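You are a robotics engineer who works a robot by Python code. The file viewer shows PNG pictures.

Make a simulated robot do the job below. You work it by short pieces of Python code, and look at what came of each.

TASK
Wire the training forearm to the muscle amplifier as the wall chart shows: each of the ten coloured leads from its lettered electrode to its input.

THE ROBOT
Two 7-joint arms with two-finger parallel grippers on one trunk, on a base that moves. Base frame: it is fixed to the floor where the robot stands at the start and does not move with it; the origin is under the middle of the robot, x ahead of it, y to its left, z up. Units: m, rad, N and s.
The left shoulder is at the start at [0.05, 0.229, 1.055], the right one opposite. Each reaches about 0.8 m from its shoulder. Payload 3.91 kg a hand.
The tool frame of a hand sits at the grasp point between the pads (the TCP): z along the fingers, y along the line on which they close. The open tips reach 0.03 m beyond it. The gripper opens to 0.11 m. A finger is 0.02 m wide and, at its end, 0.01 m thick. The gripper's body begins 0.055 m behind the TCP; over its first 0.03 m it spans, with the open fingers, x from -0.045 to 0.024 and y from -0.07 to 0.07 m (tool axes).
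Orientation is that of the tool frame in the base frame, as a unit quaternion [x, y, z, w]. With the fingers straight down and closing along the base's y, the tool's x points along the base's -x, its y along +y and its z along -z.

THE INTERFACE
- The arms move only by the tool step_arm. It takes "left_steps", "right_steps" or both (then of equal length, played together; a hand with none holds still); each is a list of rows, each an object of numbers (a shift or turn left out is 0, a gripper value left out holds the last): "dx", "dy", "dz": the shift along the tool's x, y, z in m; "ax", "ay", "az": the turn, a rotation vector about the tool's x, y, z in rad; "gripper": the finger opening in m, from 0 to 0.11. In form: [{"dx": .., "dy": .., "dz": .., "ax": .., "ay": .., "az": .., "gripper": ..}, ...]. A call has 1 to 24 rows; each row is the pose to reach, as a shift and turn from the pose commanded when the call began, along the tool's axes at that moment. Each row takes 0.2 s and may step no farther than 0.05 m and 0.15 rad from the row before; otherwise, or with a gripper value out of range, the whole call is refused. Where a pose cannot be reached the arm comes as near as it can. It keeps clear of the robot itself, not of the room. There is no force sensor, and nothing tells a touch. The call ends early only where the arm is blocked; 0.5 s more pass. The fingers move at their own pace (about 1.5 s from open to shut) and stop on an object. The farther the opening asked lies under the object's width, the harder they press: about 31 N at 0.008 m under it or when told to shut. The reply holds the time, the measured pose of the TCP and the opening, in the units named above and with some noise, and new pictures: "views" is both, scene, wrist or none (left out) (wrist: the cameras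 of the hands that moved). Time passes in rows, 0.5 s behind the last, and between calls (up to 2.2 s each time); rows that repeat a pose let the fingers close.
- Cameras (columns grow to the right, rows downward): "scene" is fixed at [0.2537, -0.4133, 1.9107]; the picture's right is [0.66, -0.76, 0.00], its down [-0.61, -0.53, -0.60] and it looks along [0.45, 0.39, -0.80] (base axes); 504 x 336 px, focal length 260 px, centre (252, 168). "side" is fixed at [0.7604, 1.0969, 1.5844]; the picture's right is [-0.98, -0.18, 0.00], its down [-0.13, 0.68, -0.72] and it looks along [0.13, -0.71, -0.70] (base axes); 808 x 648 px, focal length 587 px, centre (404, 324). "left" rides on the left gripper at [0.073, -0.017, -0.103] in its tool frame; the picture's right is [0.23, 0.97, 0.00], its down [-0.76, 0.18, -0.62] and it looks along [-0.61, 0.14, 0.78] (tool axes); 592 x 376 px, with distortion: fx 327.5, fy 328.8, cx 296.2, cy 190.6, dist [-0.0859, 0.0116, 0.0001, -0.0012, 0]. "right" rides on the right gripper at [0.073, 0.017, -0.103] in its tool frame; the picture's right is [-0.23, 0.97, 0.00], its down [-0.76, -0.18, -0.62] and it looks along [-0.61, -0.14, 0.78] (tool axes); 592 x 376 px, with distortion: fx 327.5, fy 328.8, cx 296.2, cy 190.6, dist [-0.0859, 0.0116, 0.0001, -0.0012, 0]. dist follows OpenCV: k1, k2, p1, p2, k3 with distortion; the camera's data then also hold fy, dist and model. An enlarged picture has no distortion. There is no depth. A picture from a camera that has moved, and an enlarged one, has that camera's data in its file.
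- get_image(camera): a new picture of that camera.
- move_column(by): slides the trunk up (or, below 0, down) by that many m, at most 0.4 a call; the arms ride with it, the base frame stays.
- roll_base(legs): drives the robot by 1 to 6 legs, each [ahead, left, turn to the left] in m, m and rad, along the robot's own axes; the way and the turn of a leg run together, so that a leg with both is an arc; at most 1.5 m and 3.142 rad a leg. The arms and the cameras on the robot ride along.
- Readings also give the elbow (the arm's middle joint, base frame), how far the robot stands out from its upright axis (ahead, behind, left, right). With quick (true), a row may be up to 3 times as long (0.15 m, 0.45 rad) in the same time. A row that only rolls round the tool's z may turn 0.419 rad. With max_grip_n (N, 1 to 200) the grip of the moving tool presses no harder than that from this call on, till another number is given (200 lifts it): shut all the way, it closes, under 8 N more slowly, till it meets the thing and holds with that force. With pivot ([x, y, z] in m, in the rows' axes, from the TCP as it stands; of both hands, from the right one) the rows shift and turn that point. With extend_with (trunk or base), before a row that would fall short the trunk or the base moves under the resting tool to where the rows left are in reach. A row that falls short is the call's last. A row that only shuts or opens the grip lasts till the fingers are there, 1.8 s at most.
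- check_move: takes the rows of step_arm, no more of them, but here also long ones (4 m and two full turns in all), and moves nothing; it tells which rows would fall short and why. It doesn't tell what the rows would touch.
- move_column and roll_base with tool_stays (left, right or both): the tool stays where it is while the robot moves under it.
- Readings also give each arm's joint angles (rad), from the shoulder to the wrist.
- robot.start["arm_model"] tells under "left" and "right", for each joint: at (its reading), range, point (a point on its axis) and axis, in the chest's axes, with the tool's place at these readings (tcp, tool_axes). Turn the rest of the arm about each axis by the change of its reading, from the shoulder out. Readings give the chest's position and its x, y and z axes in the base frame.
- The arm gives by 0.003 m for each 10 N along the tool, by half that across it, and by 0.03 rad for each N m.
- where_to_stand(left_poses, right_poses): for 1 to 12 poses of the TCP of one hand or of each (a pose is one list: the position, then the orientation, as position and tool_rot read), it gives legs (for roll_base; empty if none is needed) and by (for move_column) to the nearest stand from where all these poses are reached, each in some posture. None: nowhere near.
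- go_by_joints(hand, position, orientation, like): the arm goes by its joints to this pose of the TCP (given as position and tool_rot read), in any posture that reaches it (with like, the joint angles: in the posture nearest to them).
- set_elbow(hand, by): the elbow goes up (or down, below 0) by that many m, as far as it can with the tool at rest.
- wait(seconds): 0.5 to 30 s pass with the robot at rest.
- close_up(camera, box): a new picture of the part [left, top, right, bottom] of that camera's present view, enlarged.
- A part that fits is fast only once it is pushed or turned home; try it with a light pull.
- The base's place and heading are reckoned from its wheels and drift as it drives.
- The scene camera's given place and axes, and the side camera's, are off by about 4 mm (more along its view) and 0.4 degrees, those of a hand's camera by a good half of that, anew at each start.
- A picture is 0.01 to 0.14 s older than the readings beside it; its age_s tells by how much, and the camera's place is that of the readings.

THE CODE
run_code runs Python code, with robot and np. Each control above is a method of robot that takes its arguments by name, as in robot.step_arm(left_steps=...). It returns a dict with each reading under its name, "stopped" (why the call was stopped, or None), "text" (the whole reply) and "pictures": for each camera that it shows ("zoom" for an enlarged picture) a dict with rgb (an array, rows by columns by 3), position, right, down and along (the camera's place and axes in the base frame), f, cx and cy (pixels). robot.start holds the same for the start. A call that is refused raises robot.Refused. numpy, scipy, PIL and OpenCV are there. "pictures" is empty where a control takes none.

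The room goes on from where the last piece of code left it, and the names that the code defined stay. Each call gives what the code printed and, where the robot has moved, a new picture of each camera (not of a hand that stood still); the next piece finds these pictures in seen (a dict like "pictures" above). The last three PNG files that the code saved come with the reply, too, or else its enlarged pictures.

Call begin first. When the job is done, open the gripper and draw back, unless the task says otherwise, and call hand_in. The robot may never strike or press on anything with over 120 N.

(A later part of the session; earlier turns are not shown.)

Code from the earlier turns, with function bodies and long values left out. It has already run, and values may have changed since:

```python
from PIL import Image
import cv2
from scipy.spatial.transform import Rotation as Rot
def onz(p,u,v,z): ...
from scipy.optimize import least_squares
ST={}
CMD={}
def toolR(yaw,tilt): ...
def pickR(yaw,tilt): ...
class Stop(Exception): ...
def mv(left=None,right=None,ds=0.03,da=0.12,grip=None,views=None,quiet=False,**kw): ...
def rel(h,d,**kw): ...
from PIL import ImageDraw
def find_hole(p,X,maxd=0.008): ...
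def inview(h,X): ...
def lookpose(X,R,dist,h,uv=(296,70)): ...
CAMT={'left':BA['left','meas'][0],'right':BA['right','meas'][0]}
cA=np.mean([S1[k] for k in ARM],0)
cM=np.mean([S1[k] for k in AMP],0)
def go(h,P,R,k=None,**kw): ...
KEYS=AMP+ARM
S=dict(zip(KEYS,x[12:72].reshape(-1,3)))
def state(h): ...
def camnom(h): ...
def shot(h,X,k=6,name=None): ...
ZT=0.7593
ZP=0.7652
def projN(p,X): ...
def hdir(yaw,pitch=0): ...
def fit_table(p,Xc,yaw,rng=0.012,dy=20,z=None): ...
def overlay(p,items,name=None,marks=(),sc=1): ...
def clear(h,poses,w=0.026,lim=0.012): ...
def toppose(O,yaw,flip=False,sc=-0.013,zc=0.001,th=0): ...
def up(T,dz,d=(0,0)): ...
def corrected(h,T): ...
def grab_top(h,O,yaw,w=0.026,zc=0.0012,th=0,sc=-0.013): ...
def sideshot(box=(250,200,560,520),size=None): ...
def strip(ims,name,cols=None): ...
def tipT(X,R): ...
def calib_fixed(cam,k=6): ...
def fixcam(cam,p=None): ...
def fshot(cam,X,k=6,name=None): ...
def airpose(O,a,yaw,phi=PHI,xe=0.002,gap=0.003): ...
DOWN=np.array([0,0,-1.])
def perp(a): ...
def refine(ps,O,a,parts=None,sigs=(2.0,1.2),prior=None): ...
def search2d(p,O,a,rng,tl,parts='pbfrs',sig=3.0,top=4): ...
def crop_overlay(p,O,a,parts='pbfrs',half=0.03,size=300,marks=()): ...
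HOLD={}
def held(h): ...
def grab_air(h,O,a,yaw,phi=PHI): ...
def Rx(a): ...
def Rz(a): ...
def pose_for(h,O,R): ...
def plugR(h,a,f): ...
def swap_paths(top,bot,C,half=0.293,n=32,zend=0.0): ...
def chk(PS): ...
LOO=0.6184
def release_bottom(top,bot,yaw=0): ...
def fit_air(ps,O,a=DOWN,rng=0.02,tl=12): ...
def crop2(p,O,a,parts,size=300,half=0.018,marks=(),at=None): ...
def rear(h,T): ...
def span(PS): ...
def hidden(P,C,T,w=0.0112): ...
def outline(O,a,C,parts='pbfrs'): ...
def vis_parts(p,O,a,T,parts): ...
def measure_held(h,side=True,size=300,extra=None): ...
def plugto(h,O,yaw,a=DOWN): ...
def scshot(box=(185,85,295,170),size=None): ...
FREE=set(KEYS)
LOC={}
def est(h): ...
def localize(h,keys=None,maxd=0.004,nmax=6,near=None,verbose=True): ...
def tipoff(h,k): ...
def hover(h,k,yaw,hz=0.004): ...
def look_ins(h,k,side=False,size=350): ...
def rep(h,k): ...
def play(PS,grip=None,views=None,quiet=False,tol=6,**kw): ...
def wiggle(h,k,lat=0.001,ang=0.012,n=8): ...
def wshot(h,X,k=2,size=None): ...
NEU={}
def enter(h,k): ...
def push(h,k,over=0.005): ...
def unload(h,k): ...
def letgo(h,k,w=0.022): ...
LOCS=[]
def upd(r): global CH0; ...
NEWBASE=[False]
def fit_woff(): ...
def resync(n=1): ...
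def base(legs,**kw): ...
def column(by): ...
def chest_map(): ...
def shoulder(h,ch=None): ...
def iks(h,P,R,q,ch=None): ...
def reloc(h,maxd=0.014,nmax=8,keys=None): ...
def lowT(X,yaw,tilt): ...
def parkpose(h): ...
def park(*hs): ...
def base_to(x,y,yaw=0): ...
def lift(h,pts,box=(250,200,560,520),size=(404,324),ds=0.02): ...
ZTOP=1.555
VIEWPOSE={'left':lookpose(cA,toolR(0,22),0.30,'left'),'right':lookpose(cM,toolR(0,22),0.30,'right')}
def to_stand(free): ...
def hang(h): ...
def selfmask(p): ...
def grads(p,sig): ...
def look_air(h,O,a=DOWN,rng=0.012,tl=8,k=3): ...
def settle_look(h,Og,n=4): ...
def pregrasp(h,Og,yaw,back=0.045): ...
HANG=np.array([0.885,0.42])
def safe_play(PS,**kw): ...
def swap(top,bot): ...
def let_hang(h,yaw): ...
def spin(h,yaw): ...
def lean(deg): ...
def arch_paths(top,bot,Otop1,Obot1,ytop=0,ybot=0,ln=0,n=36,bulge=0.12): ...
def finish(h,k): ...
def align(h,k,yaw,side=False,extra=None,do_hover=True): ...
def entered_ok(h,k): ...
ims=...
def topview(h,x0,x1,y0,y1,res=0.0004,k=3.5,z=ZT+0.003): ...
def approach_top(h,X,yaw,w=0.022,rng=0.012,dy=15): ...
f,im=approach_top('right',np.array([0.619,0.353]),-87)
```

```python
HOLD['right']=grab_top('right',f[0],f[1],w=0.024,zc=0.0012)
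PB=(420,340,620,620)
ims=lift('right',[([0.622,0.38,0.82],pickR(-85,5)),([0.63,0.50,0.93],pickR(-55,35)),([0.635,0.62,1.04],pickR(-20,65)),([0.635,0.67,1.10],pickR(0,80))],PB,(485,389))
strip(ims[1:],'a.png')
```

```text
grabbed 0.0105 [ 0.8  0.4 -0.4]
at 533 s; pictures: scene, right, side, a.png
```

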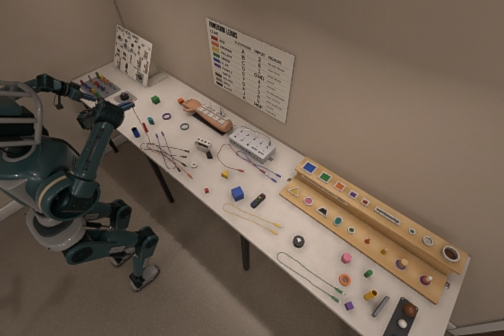

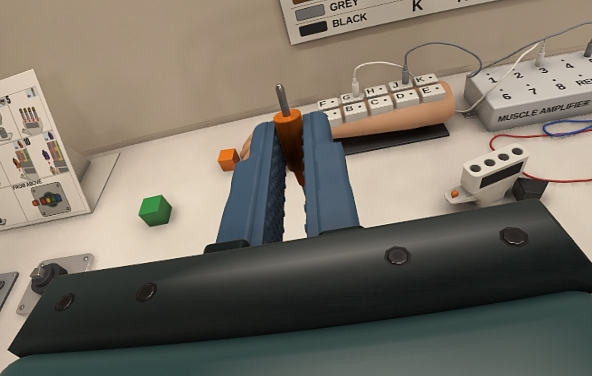

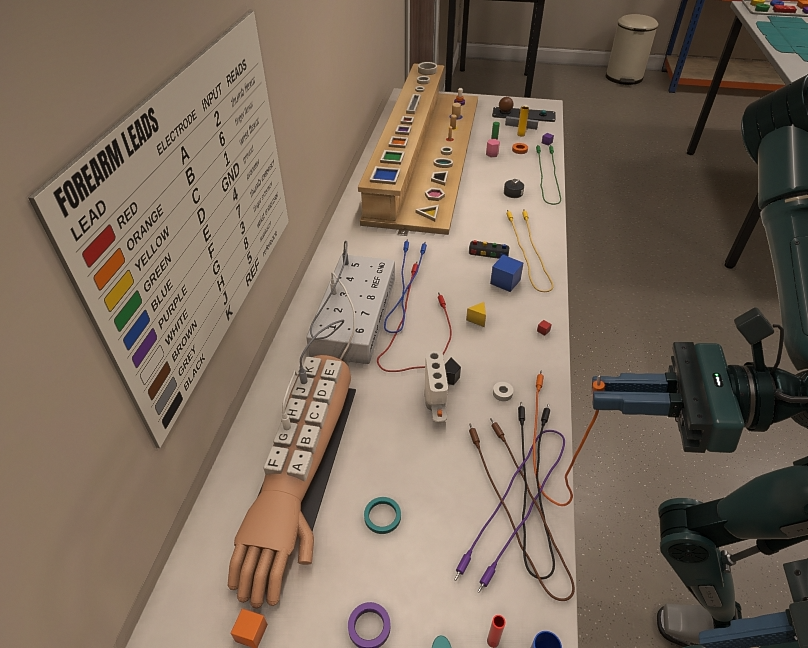

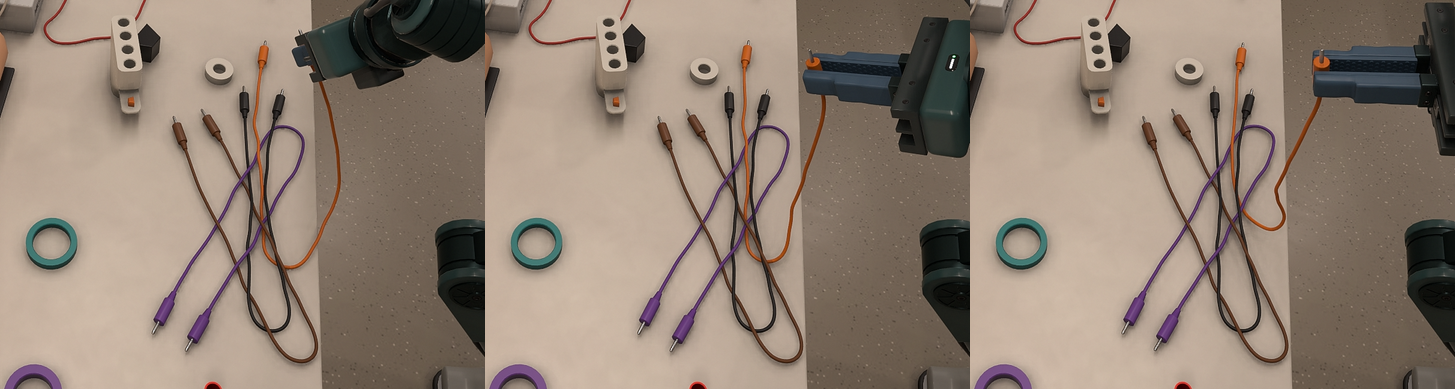

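```python
ims=lift('right',[([0.645,0.73,1.14],pickR(0,85)),([0.645,0.75,1.20],pickR(0,90)),([0.645,0.75,1.26],pickR(0,90))],PB,(485,389),ds=0.012)
strip(ims,'a.png')
```

```text
at 539 s; pictures: scene, right, side, a.png
```

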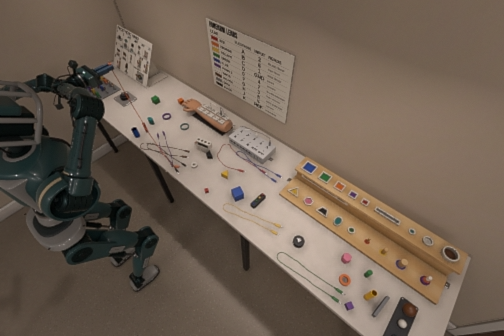

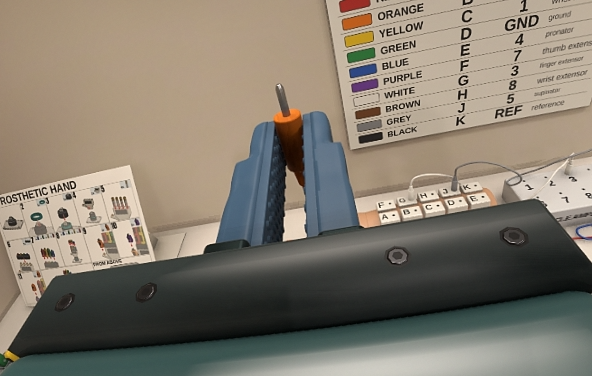

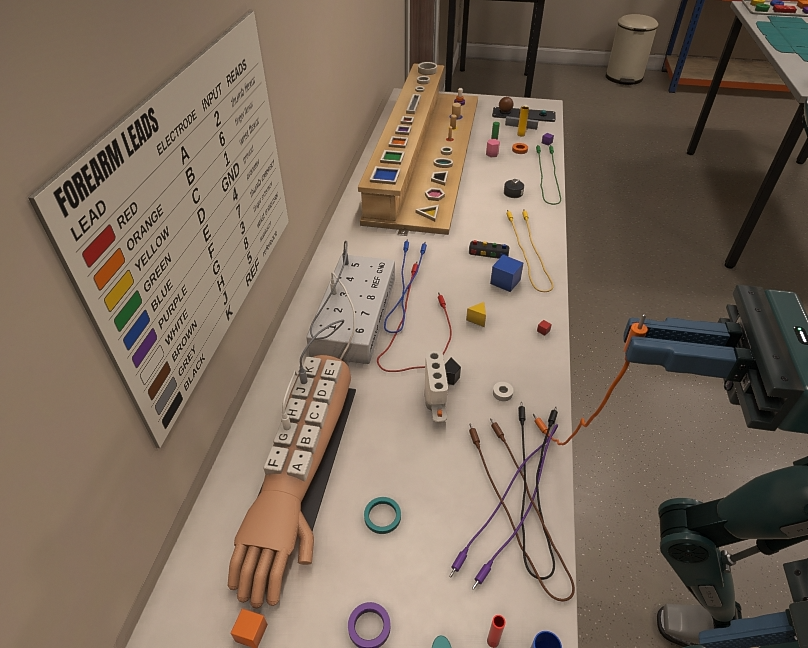

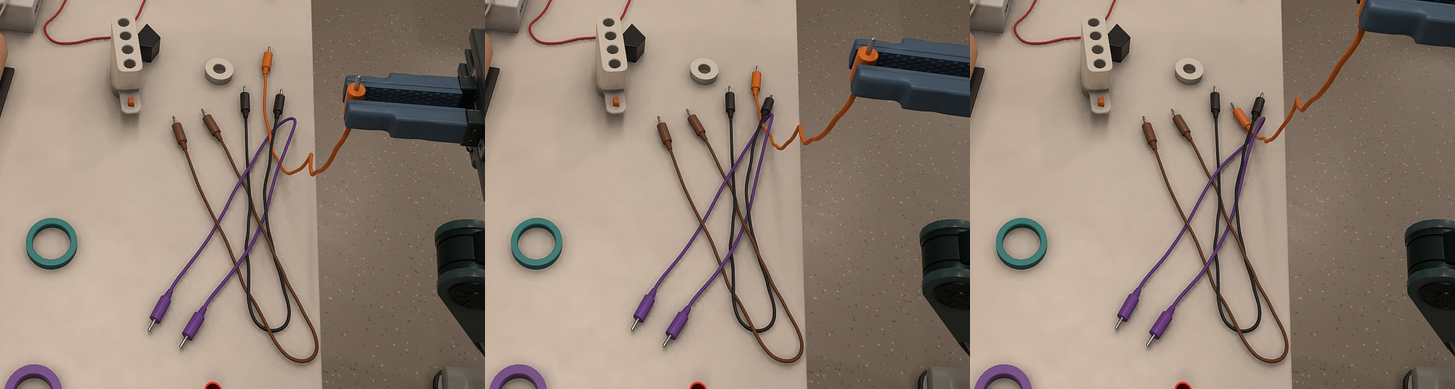

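```python
ims=lift('right',[([0.64,0.72,1.31],pickR(0,90)),([0.64,0.69,1.36],pickR(0,90)),([0.64,0.66,1.41],pickR(0,90))],PB,(485,389),ds=0.01)
strip(ims,'a.png')
```

```text
at 546 s; pictures: scene, right, side, a.png
```

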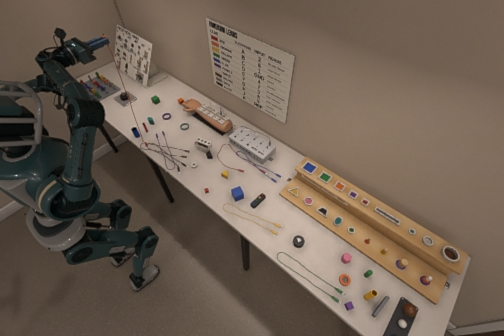

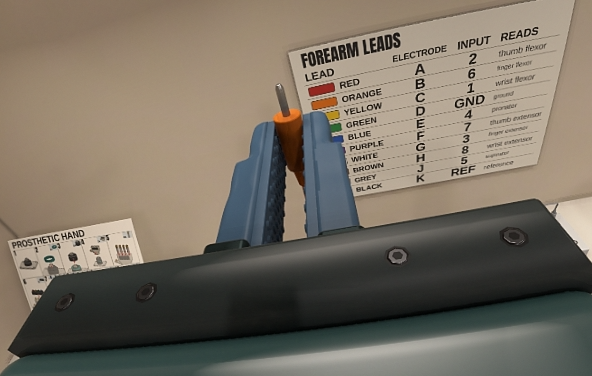

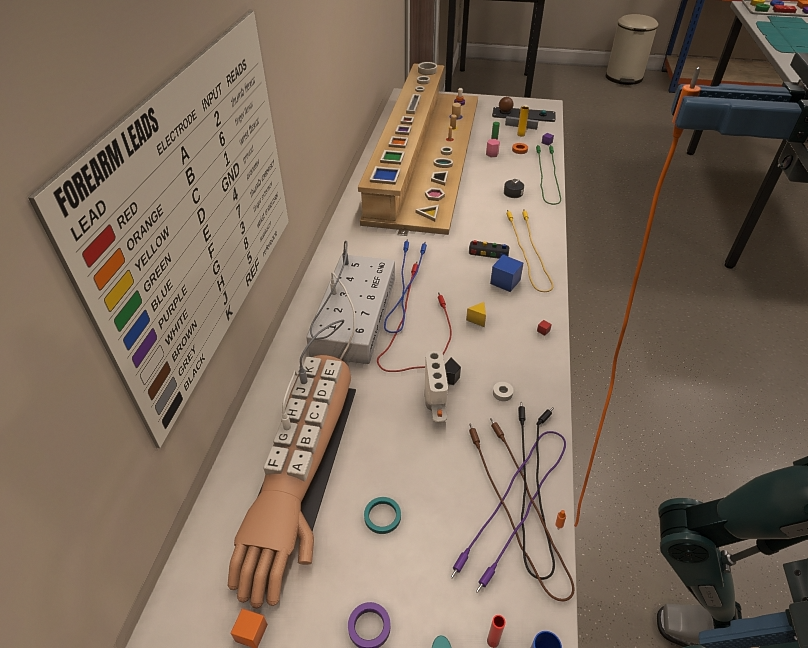

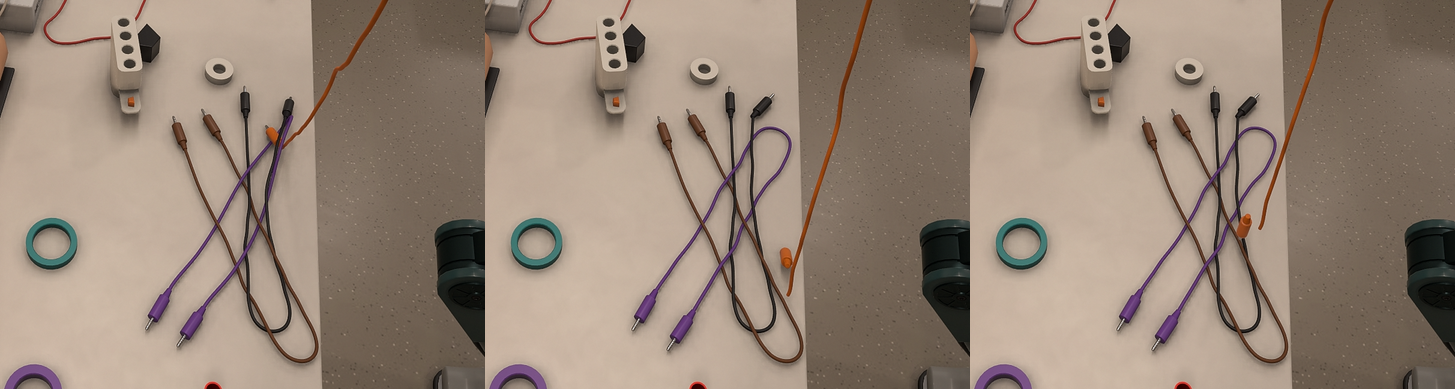

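```python
def other(h): return 'left' if h=='right' else 'right'
YAWG={'left':0,'right':25}
def carry(X):
    Y=other(X);c,C=chest_map();O=CMD[X][0]+CMD[X][1]@HOLD[X][0]
    go(X,*pose_for(X,np.r_[O[:2],ZTOP],plugR(X,-DOWN,[1,0,0])),quiet=True)
    T=pose_for(X,np.array([c[0]+0.485,c[1]+0.02,ZTOP]),plugR(X,-DOWN,[1,0,0]));mv(**{X:T},ds=0.015,quiet=True)
    if np.hypot(c[0]-0.40,c[1]-0.40)>0.02:
        base_to(0.40,0.40);go(Y,*VIEWPOSE[Y],grip={Y:0.11},quiet=True);ok=reloc(Y,0.02) and reloc(Y,0.004)
        if not ok:raise Stop('reloc failed')
        LOCS.pop(0);fit_woff()
    Og=np.r_[HANG,ZTOP-LOO];pregrasp(Y,Og,YAWG[Y],0.10);hang(X);upd(robot.wait(seconds=4));pregrasp(Y,Og,YAWG[Y]);upd(robot.wait(seconds=2))
    return settle_look(Y,Og)
LOO=0.621
VIEWPOSE={'left':lookpose(cA+[0,0.02,0],toolR(-10,22),0.30,'left'),'right':lookpose(cM+[0,-0.02,0],toolR(10,22),0.30,'right')}
Oa,aa,ims=carry('right');strip(ims,'a.png')
```

```text
base [0.4035, 0.399, -0.02] [0.4048, 0.399, 1.1359]
left reloc ['C', 'B', 'D', 'A', 'E', 'H', 'F', 'K'] [-3.2  4.5 -0.1  2.5 -0.8  8. ] res 3.3
left reloc ['C', 'B', 'D', 'A', 'E', 'H', 'F', 'K'] [ 0.   0.5 -0.1  0.5 -1.4 -1.6] res 0.4
air [0.893  0.4165 0.9466] [ 0.103 -0.062 -0.993] score 0.54 0.74
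air [0.8926 0.4185 0.9455] [ 0.052 -0.038 -0.998] score 0.54 0.76
air [0.9006 0.4345 0.9418] [ 0.181  0.023 -0.983] score 0.58 0.81
air [0.8936 0.4306 0.9265] [ 0.027  0.046 -0.999] score 0.53 0.8
air [0.8851 0.4236 0.9383] [ 0.038 -0.017 -0.999] score 0.78 0.9
at 589 s; pictures: scene, right, left, side, a.png
```

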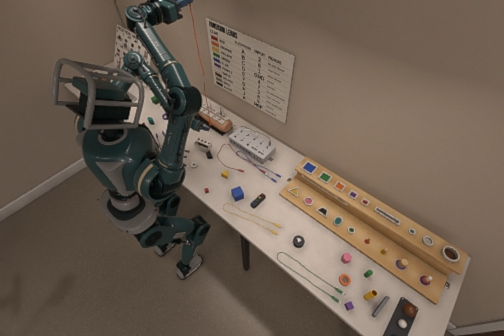

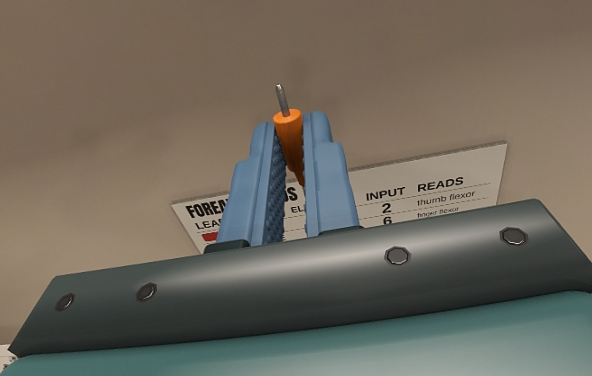

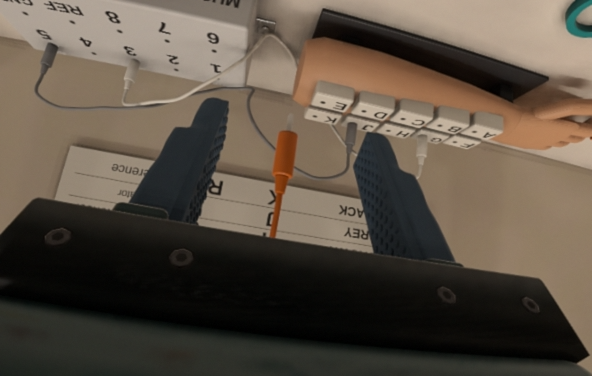

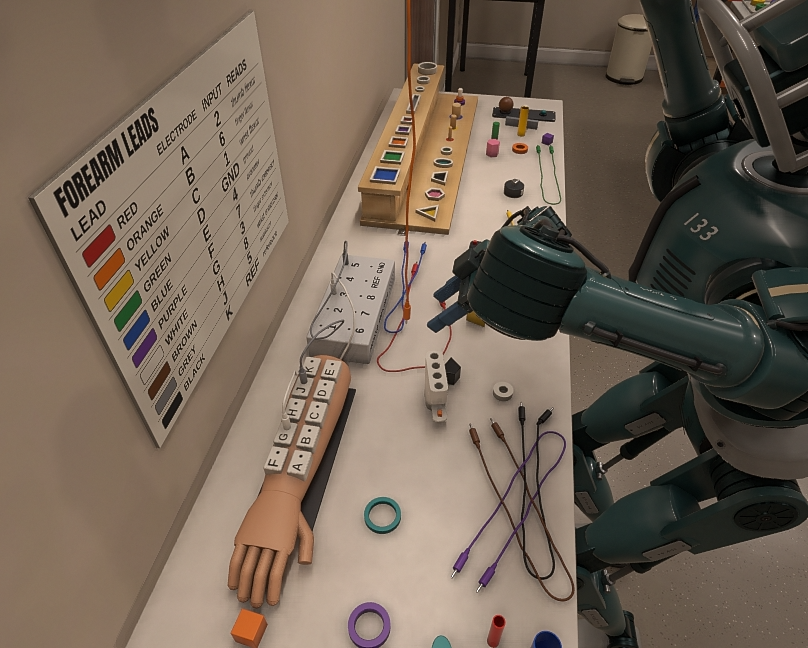

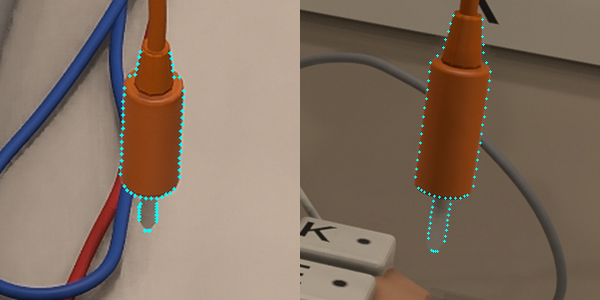

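```python
def still(h,Og,n=6):
    Oa,aa,i1=look_air(h,Og)
    for i in range(n):
        upd(robot.wait(seconds=0.6 if i==0 else 4.3));O2,aa,i1=look_air(h,Og);d=np.linalg.norm(O2-Oa);Oa=O2
        if d<0.0007 and LASTS[0]>0.62:return Oa,aa,i1
    strip(i1,'a.png');raise Stop('plug not still or not found')
LASTS=[0]
def look_air(h,O,a=DOWN,rng=0.012,tl=8,k=3):
    pw=shot(h,O-a*0.01,k);pw['mask']=selfmask(pw)
    ps=[fshot('side',O-a*0.01,6),pw];O,a,s_,e=fit_air(ps,O,a,rng,tl);LASTS[0]=s_
    print('air',O.round(4),a.round(3),'score',round(s_,2),e);return O,a,[crop_overlay(p,O,a,size=240) for p in ps]
settle_look=still
def regrip(X):
    Y=other(X);Og=np.r_[HANG,ZTOP-LOO];Oa,aa,ims=still(Y,Og)
    grab_air(Y,Oa,aa,YAWG[Y]);ims+=measure_held(Y,side=(Y=='right'),size=240)
    if not 0.0095<ST[Y+'_width']<0.0115:raise Stop('odd width')
    swap(X,Y);let_hang(X,YAWG[X]);upd(robot.wait(seconds=2));Oa,aa,i2=still(X,Og)
    grab_air(X,Oa,aa,YAWG[X]);i2+=measure_held(X,side=(X=='right'),size=240);strip(ims+i2,'a.png')
print(ST['left_elbow'],ST['left_joint angles'])
regrip('right')
```

```text
[0.7387, 0.6837, 1.2545] [1.993, 0.26, -1.991, 2.152, 1.065, -1.335, 2.018]
air [0.8851 0.4237 0.9383] [ 0.039 -0.017 -0.999] score 0.78 0.89
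air [0.8851 0.4237 0.9383] [ 0.038 -0.017 -0.999] score 0.77 0.9
clear {}
before closing [ 7.3 -0.6 35.4] [ 0.641 -0.003  0.767]
width 0.0101
left held [ 8.   0.1 35.7] [ 0.631 -0.003  0.776] tip moved [-0.1  0.1 -0.7] score 0.6 [32]
air [0.8885 0.4196 0.9381] [ 0.04   0.003 -0.999] score 0.81 0.91
air [0.8885 0.4196 0.9381] [ 0.041  0.003 -0.999] score 0.81 0.91
clear {}
before closing [ 6.5  0.1 36.7] [0.638 0.003 0.77 ]
width 0.0102
right held [ 7.   0.2 37.2] [ 0.638 -0.     0.77 ] tip moved [-0.1  0.1 -0.7] score 0.75 [35, 49]
at 614 s; pictures: scene, right, left, side, a.png
```

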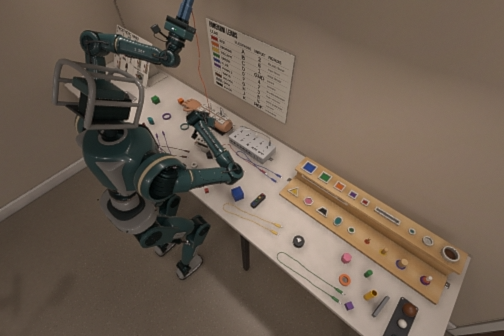

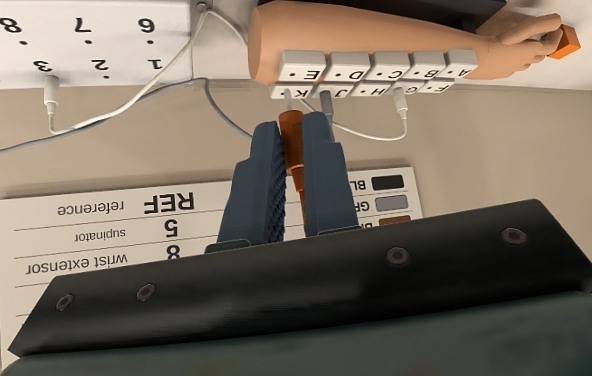

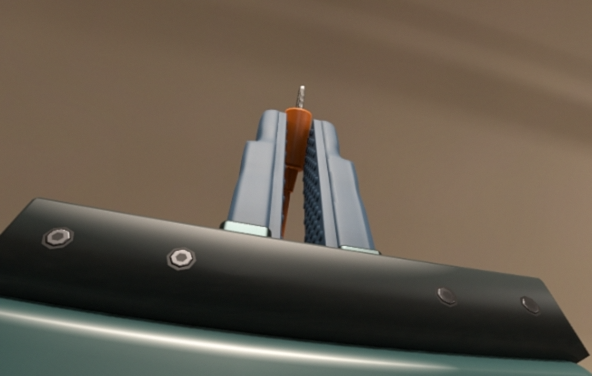

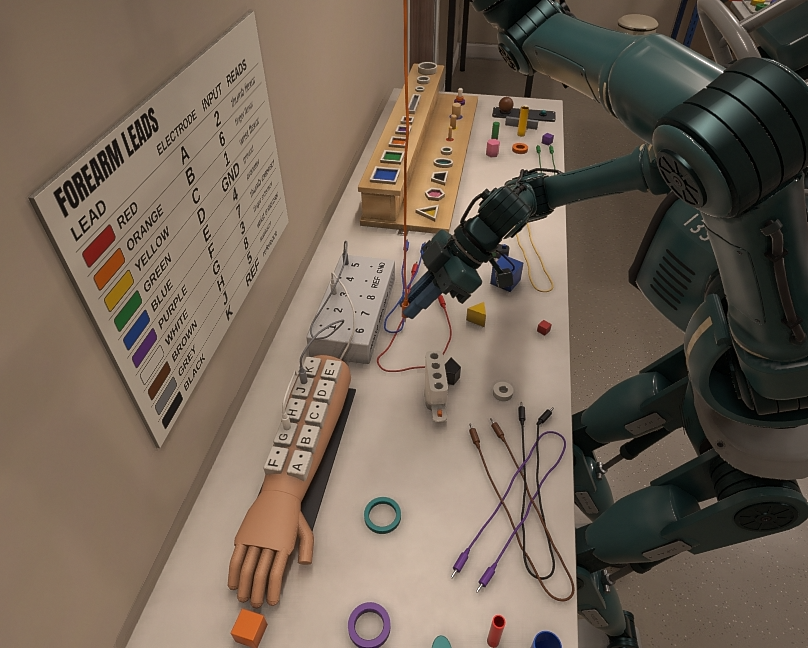

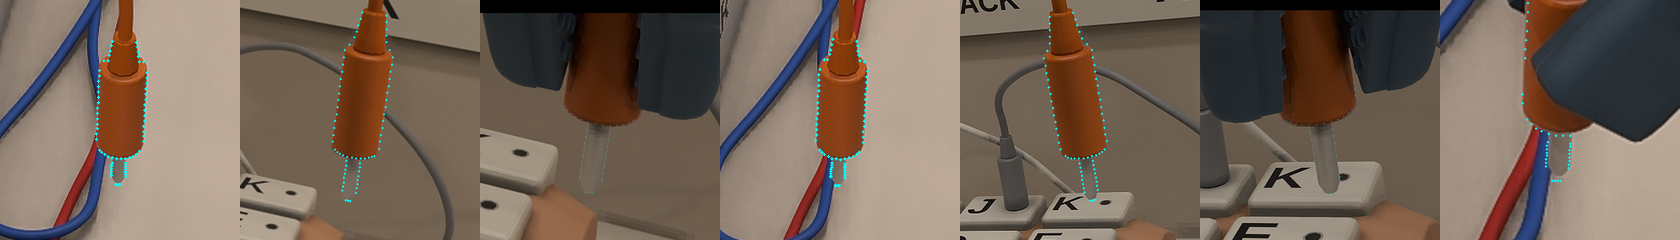

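```python
def arch(top,yl,yr,x=0.95,z=1.06):
    bot=other(top);tg={'left':[x,yl,z],'right':[x,yr,z]};yw={'left':0,'right':15}
    PS=arch_paths(top,bot,tg[top],tg[bot],yw[top],yw[bot],0)
    if span(PS).max()>0.545:raise Stop('span')
    safe_play(PS,quiet=True)
    mv(left=plugto('left',[x,max(yl,0.60),z-0.03],33),quiet=True);upd(robot.wait(seconds=0.5));ims=measure_held('left',size=240)
    mv(left=plugto('left',[x,yl,z],0),quiet=True);return ims
ims=arch('left',0.60,0.33)
mv(left=plugto('left',[0.945,0.60,0.90],0),right=plugto('right',[0.945,0.33,0.88],15),ds=0.02,quiet=True)
mv(left=plugto('left',[1.0,0.60,0.90],0),right=plugto('right',[0.98,0.335,0.86],15),ds=0.015,quiet=True)
mv(right=plugto('right',S['6']+[-0.022,-0.01,0.018],15),ds=0.01,quiet=True)
strip(ims+[wshot('right',S['6']+[0,0,0.01],2,(378,240))],'a.png')
```

```text
left held [ 8.   0.2 34.8] [0.638 0.01  0.77 ] tip moved [-0.7 -0.1  0.7] score 0.72 [32, 33]
at 630 s; pictures: scene, right, left, side, a.png
```

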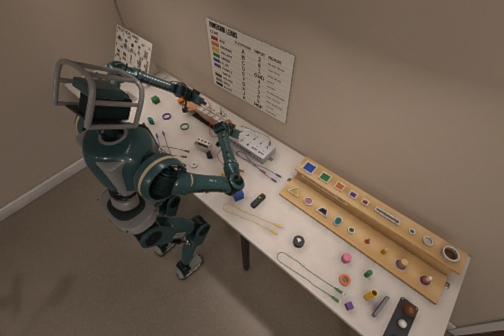

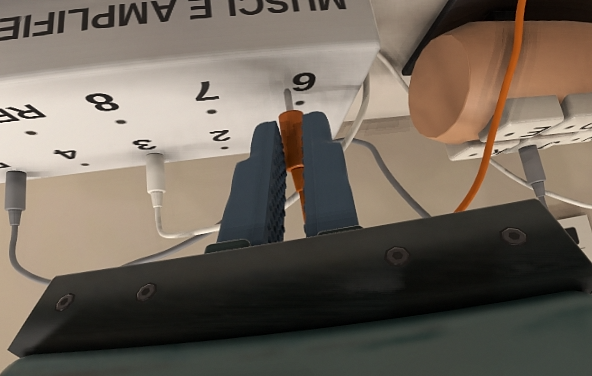

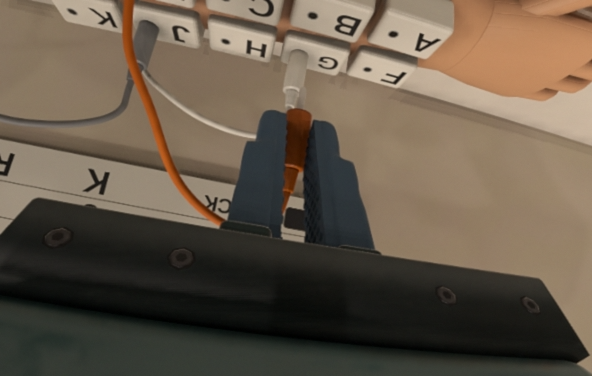

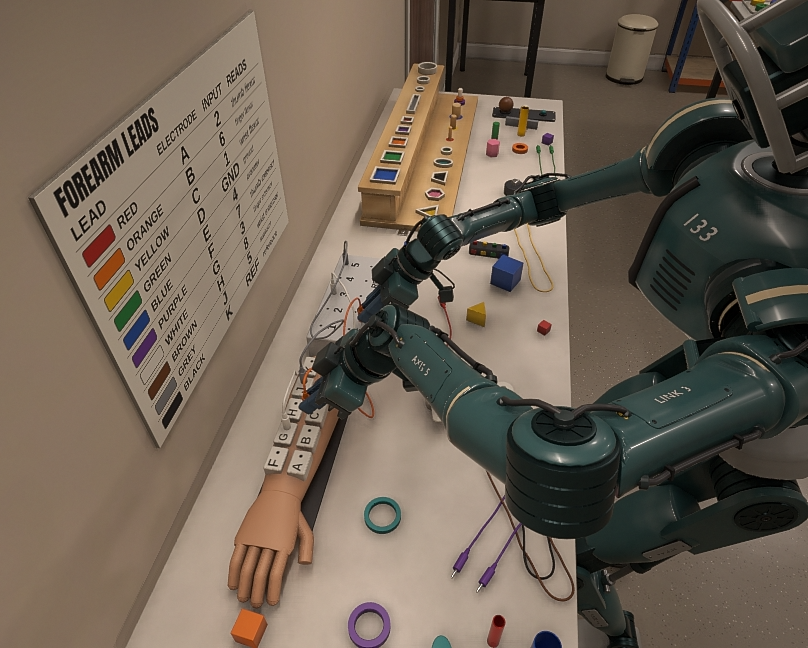

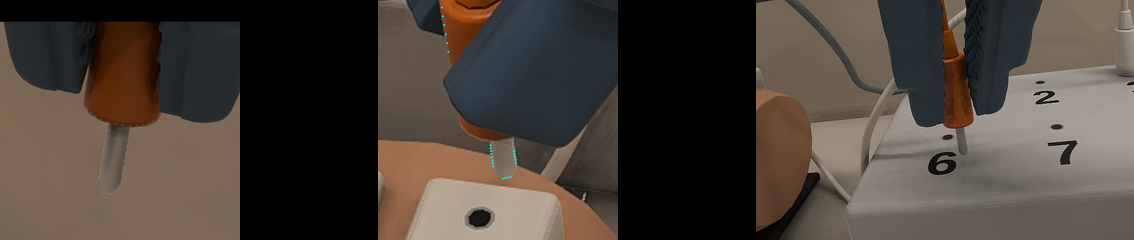

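```python
def plug_in(h,k,yaw,do_hover=True,side=False,extra=None):
    if not do_hover:mv(**{h:corrected(h,plugto(h,S[k]+[0,0,0.018],yaw))},ds=0.006,quiet=True)
    ims=align(h,k,yaw,side=side,extra=extra,do_hover=do_hover);ims+=enter(h,k)
    if not entered_ok(h,k):
        rel(h,[0,0,0.005],quiet=True);strip(ims,'a.png');raise Stop(f'pin did not enter {k}')
    return ims[-1:]+finish(h,k)
ims=plug_in('right','6',15,do_hover=False);strip(ims,'a.png')
go('right',[0.85,0.15,1.03],toolR(15,35),quiet=True)
ims+=plug_in('left','B',0);strip(ims,'a.png')
def overview():
    park('left');go('right',*lookpose(np.array([0.99,0.39,0.82]),toolR(8,0),0.44,'right',(296,105)),grip={'right':0.11},quiet=True)
    Image.fromarray(shot('right',[0.99,0.39,0.82],1.35)['rgb']).rotate(180).resize((1036,665),Image.LANCZOS).save('b.png');park('right')
overview()
```

```text
right loc ['6', '7', '2', '8', 'K', '4'] [-0.8 -0.4  0.1  1.7 -1.   1.8] res 6.1
right held [ 7.1  0.3 37.3] [ 0.626 -0.008  0.78 ] tip moved [ 0.2  0.  -0.1] score 0.79 [37]
off [[-1.2, -1.1, 3.8], [-0.4, -0.5, 2.8], [-0.5, -0.4, 3.0], [0.7, 0.2, 1.4]]
entered [ 0.6   0.2  -0.99]
Traceback (most recent call last):
  File "code85", line 7, in <module>
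    ims=plug_in('right','6',15,do_hover=False);strip(ims,'a.png')
  File "code85", line 5, in plug_in
    rel(h,[0,0,0.005],quiet=True);strip(ims,'a.png');raise Stop(f'pin did not enter {k}')
                                                     ^^^^^^^^^^^^^^^^^^^^^^^^^^^^^^^^^^^^
Stop: pin did not enter 6
at 634 s; pictures: scene, right, side, a.png
```

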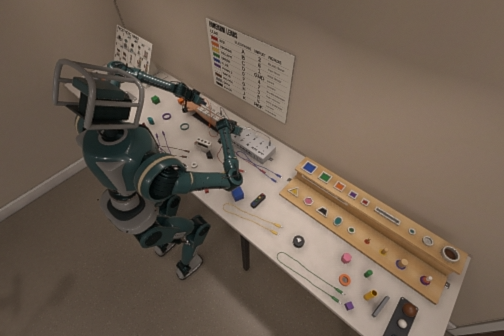

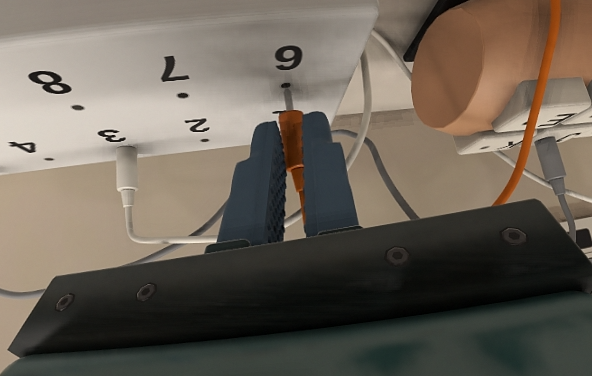

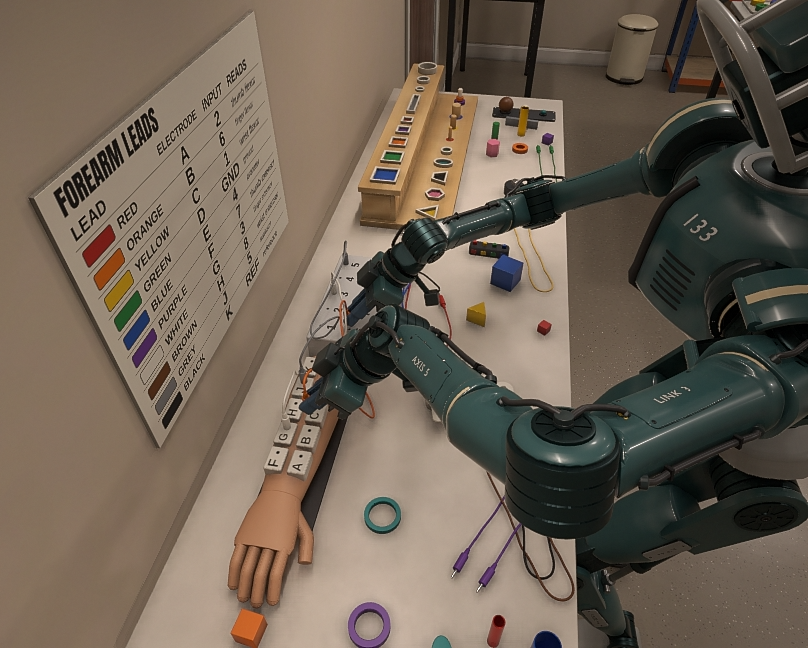

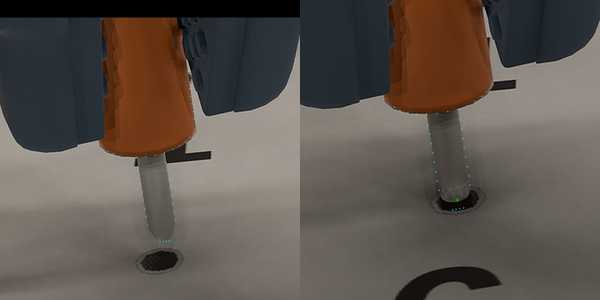

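```python
def localize(h,keys=None,maxd=0.004,nmax=6,near=None,verbose=True):
    LOC.pop(h,None);P,R=est(h);C=camnom(h)['position'];w=ST[h+'_width']
    ks=[k for k in (keys or KEYS) if k in FREE and inview(h,S[k]) and np.linalg.norm(S[k]-C)<0.33 and (C-S[k])[2]/np.linalg.norm(S[k]-C)>0.27 and not hidden(S[k]+np.array([[0,.003,0],[0,-.003,0],[.003,0,0],[-.003,0,0]]),C,(P,R),w).any()]
    if h in HOLD:
        O,a=held(h);ks=[k for k in ks if np.linalg.norm(O+a*0.014-S[k])>0.0022 and not(np.hypot(*(O-S[k])[:2])<0.003 and O[2]-S[k][2]<0.016)]
    ks.sort(key=lambda k:np.linalg.norm(S[k]-(C if near is None else near)));obs={}
    for k in ks:
        p=shot(h,S[k],5);uv=find_hole(p,S[k],maxd)
        if uv is not None:obs[k]=(uv-[p['cx'],p['cy']])/p['f']
        if len(obs)>=nmax:break
    t,M=CAMT[h]
    while obs:
        X=np.array([S[k] for k in obs]);n=np.array(list(obs.values()))
        def f(x):
            Rr=Rot.from_rotvec(x[3:]).as_matrix()@R;c=(X-P-x[:3]-Rr@t)@(Rr@M);return np.r_[((c[:,:2]/c[:,2:]-n)/0.0003).ravel(),x[:3]/0.0005,x[3:]/0.0012]
        s=least_squares(f,np.zeros(6),loss='soft_l1',f_scale=1,x_scale=0.001);x=s.x;e=np.linalg.norm(s.fun[:-6].reshape(-1,2),axis=1)
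        if e.max()>2.5:obs.pop(list(obs)[e.argmax()]);continue
        LOC[h]=(ST['time_s'],(P+x[:3],Rot.from_rotvec(x[3:]).as_matrix()@R))
        if verbose:print(h,'loc',list(obs),(x*1000).round(1),'res',e.max().round(1))
        if len(obs)>=4 and np.linalg.norm((P-CMD[h][0]))<0.002 and len(LOCS)<10 and NEWBASE[0]:LOCS.append((state(h),LOC[h][1]));fit_woff()
        return len(obs)
    print('no holes seen');return 0
def enter(h,k):
    d=tipoff(h,k);rel(h,[0,0,-(d[2]+3.2)/1000],ds=0.002,quiet=True);localize(h,near=S[k],verbose=False);d2=tipoff(h,k);print('entered',d2.round(2))
    if d2[2]>-1.9:
        P,R=CMD[h];ps=[(P+min(0.0016,0.0004+0.0001*i)*np.array([np.cos(np.pi*i/4),np.sin(np.pi*i/4),0]),R) for i in range(22)]+[(P,R)]
        play({h:ps},quiet=True);localize(h,near=S[k],verbose=False);d3=tipoff(h,k);print('after circling',d3.round(2))
    NEU[h]=(CMD[h][0]+[0,0,-0.0108],CMD[h][1]);return look_ins(h,k,size=300)
localize('right',near=S['6']);print(tipoff('right','6'))
ims=align('right','6',15,do_hover=False);ims+=look_ins('right','6',size=300)+enter('right','6');strip(ims,'a.png')
```

```text
right loc ['6', '7', '2', '8', '4'] [-0.2 -0.9 -0.4 -0.9 -0.3 -0.7] res 1.0
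[0.485  0.2173 1.6338]
right loc ['6', '7', '2', '8', '4'] [-0.2 -0.9 -0.4 -0.7 -0.3 -0.7] res 0.7
right held [ 7.1  0.3 37.3] [ 0.624 -0.005  0.782] tip moved [ 0.   0.1 -0. ] score 0.81 [38]
off [[0.5, 0.3, 1.6], [0.4, 0.4, 2.8], [0.4, 0.3, 2.9], [0.4, 0.3, 2.8]]
entered [-0.43 -0.17 -2.89]
at 637 s; pictures: scene, right, side, a.png
```

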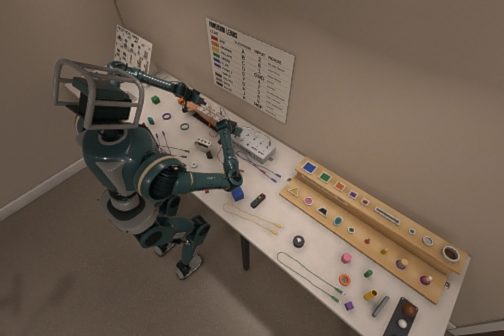

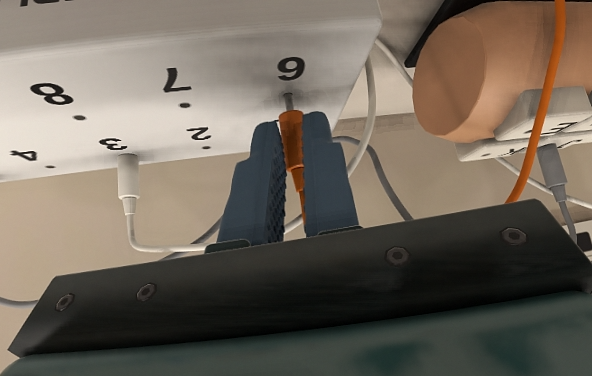

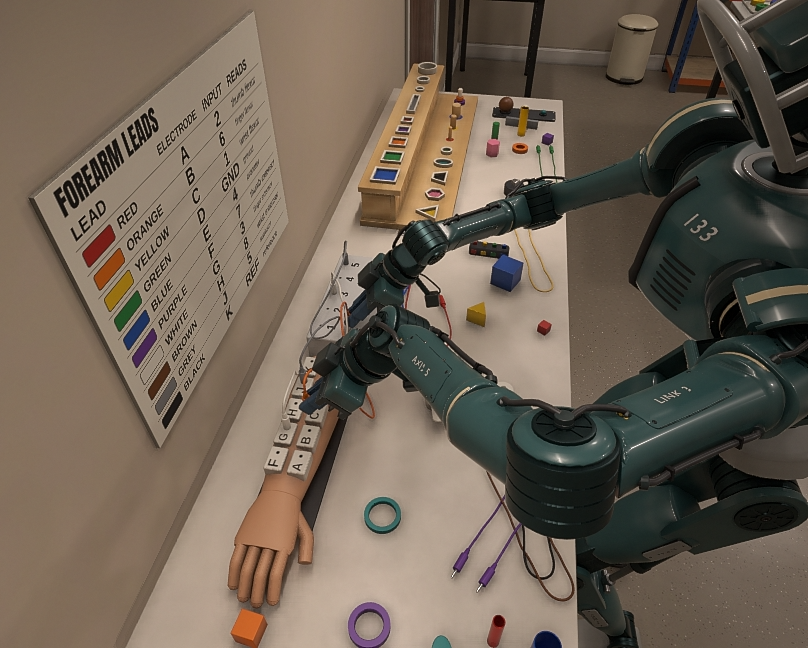

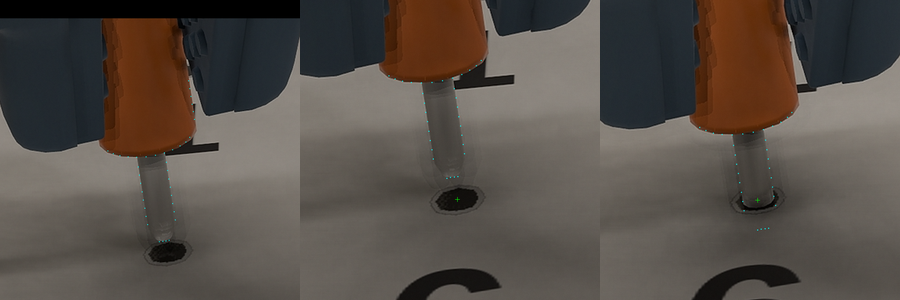

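```python
def hover(h,k,yaw,hz=0.0075,frm=None):
    T=plugto(h,S[k]+[0,0,0.014+hz],yaw);c={a:b for a,b in clear(h,[plugto(h,S[k],yaw)],0.012,0.006).items() if a[0] not in('tip',)}
    if c:print('clear',c)
    if frm is None:mv(**{h:up(T,0.025)},ds=0.025,quiet=True)
    mv(**{h:corrected(h,T)},ds=0.008,quiet=True)
def align(h,k,yaw,side=False,extra=None,do_hover=True):
    hover(h,k,yaw,frm=None if do_hover else 1)
    localize(h,near=S[k]);ex=shot(extra,S[k]+[0,0,0.015],6) if extra else None
    ims=measure_held(h,side=side,extra=ex);out=[]
    for zt in(5,2.5):
        d=tipoff(h,k);out.append(d.round(1).tolist())
        rel(h,-np.array([d[0]*0.9,d[1]*0.9,max(2.0,d[2]-zt)])/1000,quiet=True);localize(h,near=S[k],verbose=False)
    print('off',out,tipoff(h,k).round(1));return ims
_enter=enter
def enter(h,k):
    d=tipoff(h,k);CMD0=CMD[h][0].copy();P=CMD0-np.array([d[0]*0.7,d[1]*0.7,0])/1000
    mv(**{h:[(P-[0,0,0.0012],None),(P-[0,0,(d[2]+3.2)/1000],None)]},ds=0.002,quiet=True);localize(h,near=S[k],verbose=False);d2=tipoff(h,k);print('entered',d2.round(2))
    if d2[2]>-1.9:
        P,R=CMD[h];ps=[(P+min(0.0018,0.0006+0.0001*i)*np.array([np.cos(np.pi*i/4),np.sin(np.pi*i/4),0]),R) for i in range(22)]+[(P,R)]
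        play({h:ps},quiet=True);localize(h,near=S[k],verbose=False);d3=tipoff(h,k);print('after circling',d3.round(2))
    NEU[h]=(CMD[h][0]+[0,0,-0.0108],CMD[h][1]);return look_ins(h,k,size=300)
def plug_in(h,k,yaw,do_hover=True,side=False,extra=None):
    ims=align(h,k,yaw,side=side,extra=extra,do_hover=do_hover);ims+=enter(h,k)
    if not entered_ok(h,k):
        rel(h,[0,0,0.007],quiet=True);strip(ims,'a.png');raise Stop(f'pin did not enter {k}')
    return ims[-1:]+finish(h,k)
def overview():
    park('left');go('right',*lookpose(np.array([0.99,0.39,0.82]),toolR(8,0),0.44,'right',(296,105)),grip={'right':0.11},quiet=True)
    Image.fromarray(shot('right',[0.99,0.39,0.82],1.35)['rgb']).rotate(180).resize((1036,665),Image.LANCZOS).save('b.png');park('right')
ims=finish('right','6');strip(ims,'a.png')
go('right',[0.85,0.15,1.03],toolR(15,35),quiet=True)
ims+=plug_in('left','B',0);strip(ims,'a.png');overview()
```

```text
push 0.0055 [ -0.5   -0.1  -13.84]
push 0.006999999999999999 [ -0.43  -0.05 -13.88]
push 0.008499999999999999 [ -0.4   -0.03 -13.91]
light pull [ -0.51  -0.09 -13.8 ]
left loc ['B', 'A', 'C', 'F', 'H', 'D'] [ 0.1 -1.1  1.1  1.9 -0.7 -0.9] res 0.9
left held [ 8.   0.  34.9] [0.627 0.001 0.779] tip moved [ 0.2 -0.3 -0.1] score 0.77 [32]
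off [[-0.6, -2.1, 8.2], [0.6, 0.6, 5.8]] [-0.4  0.   2.2]
entered [ 0.14 -0.51 -0.99]
after circling [-0.78 -0.08 -2.98]
push 0.0055 [ -0.78  -0.13 -13.66]
push 0.006999999999999999 [ -0.72  -0.13 -13.69]
push 0.008499999999999999 [ -0.64  -0.15 -13.72]
push 0.009999999999999998 [ -0.55  -0.15 -13.75]
light pull [ -0.68  -0.17 -13.64]
at 690 s; pictures: scene, right, left, side, a.png, b.png
```

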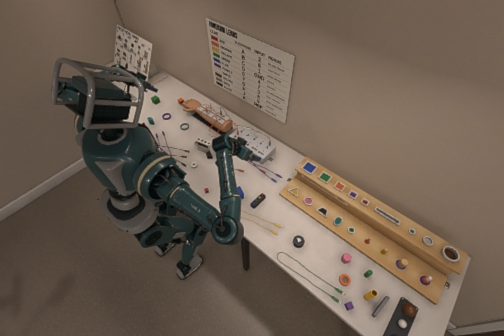

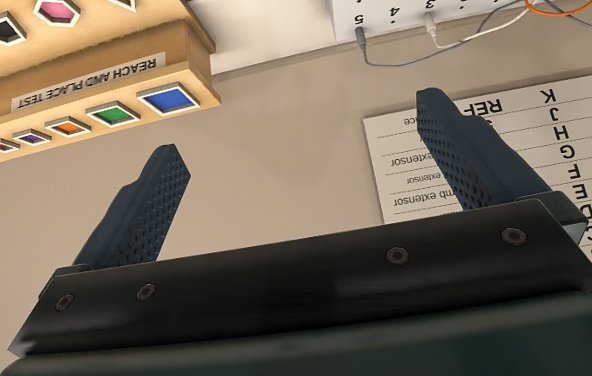

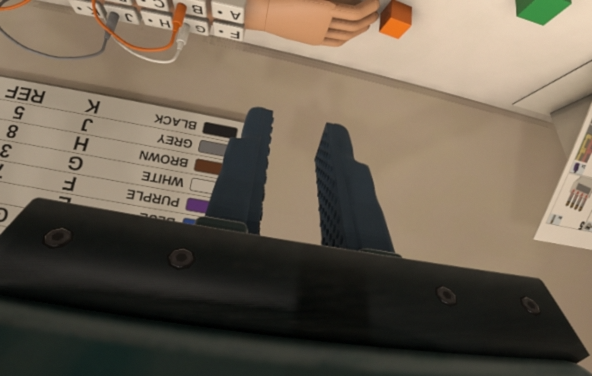

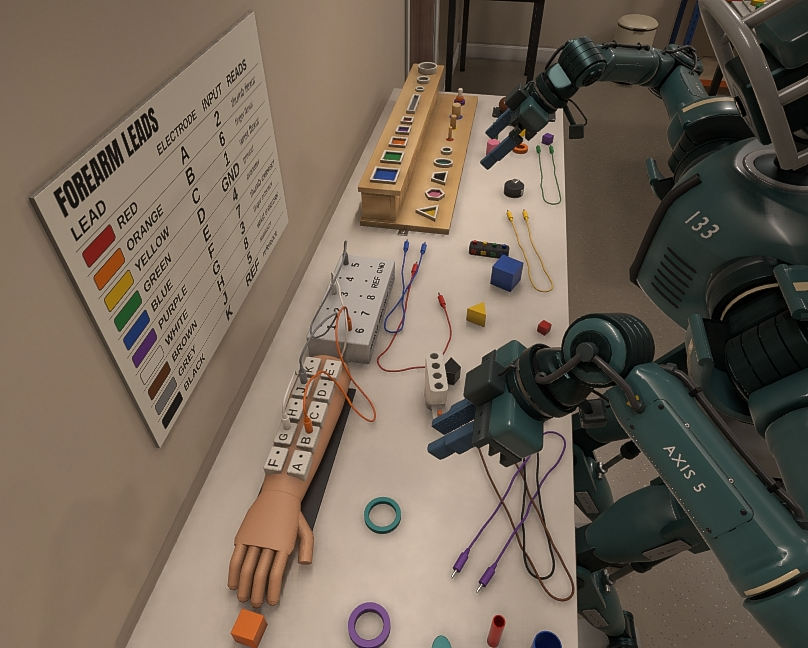

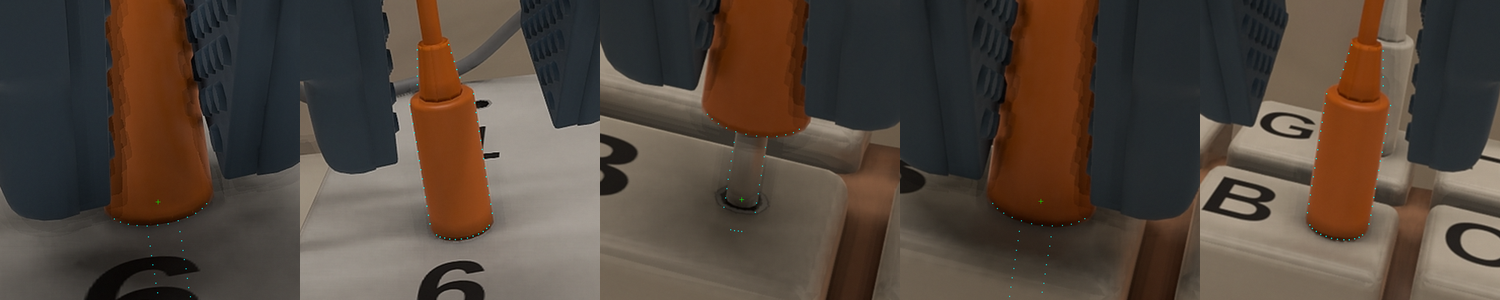

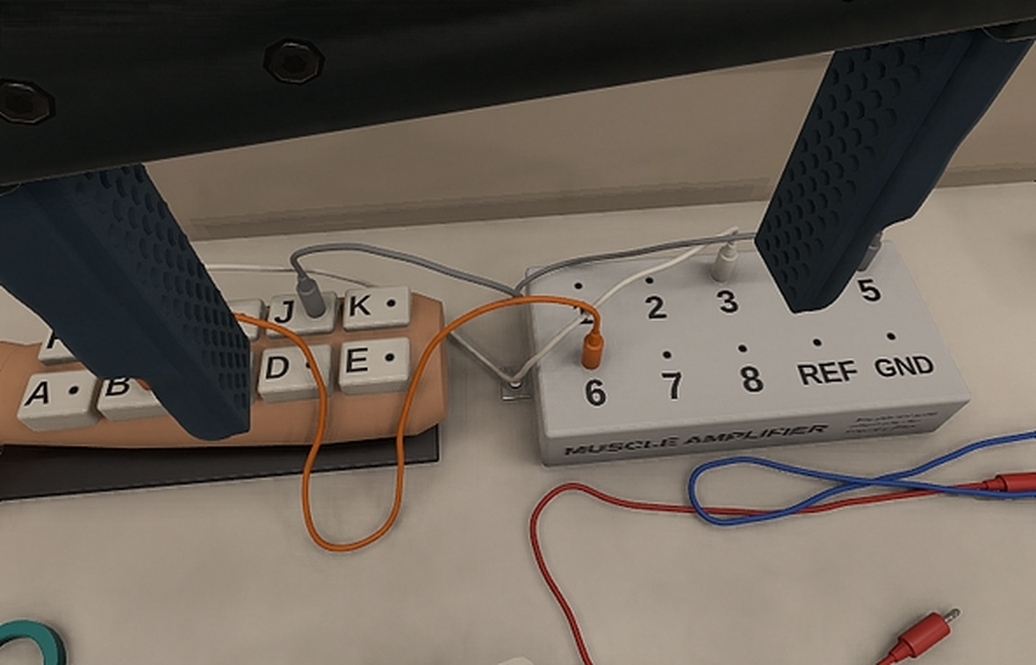

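```python
def depth(h,k):
    d=tipoff(h,k);f=CMD[h][1][:,2].copy();f[2]=0;f/=np.linalg.norm(f);return d[2]+0.5*(d@f)
def push(h,k,over=0.0055):
    N,R=NEU[h];f=R[:,2].copy();f[2]=0;f/=np.linalg.norm(f);last=0
    for it in range(4):
        P0=CMD[h][0].copy();P1=N+[0,0,-over]+f*over*0.2;n=16 if it==0 else 4;ps=[]
        for i in range(1,n+9):
            t=min(1,i/n);ps.append((P0+(P1-P0)*t+0.001*min(1,i/3)*np.array([np.cos(np.pi*i/4),np.sin(np.pi*i/4),0]),R))
        play({h:ps[:23]+[(P1,R)]},quiet=True,tol=15);nl=localize(h,near=S[k],verbose=False);dz=depth(h,k);print('push',round(over,4),tipoff(h,k).round(2),round(dz,2),nl)
        if dz<-13.9 and(it>0 or dz>-14.4):break
        over+=0.001
    return dz
base_to(0.16,0.42)
go('left',*lookpose(np.array([0.675,0.60,ZP]),toolR(0,-15),0.38,'left',(296,100)),grip={'left':0.11},quiet=True);upd(robot.wait(seconds=0.5))
topview('left',0.58,0.80,0.40,0.80,0.0004,2.5).save('b.png')
f,im=approach_top('left',onz(fixcam('side'),487,577,ZP),65);im.save('a.png')
```

```text
base [0.1636, 0.4207, -0.023] [0.1634, 0.4199, 1.1402]
plug [0.7212 0.7536 0.7652] 59.9 0.64 {}
at 701 s; pictures: scene, right, left, side, b.png, a.png
```

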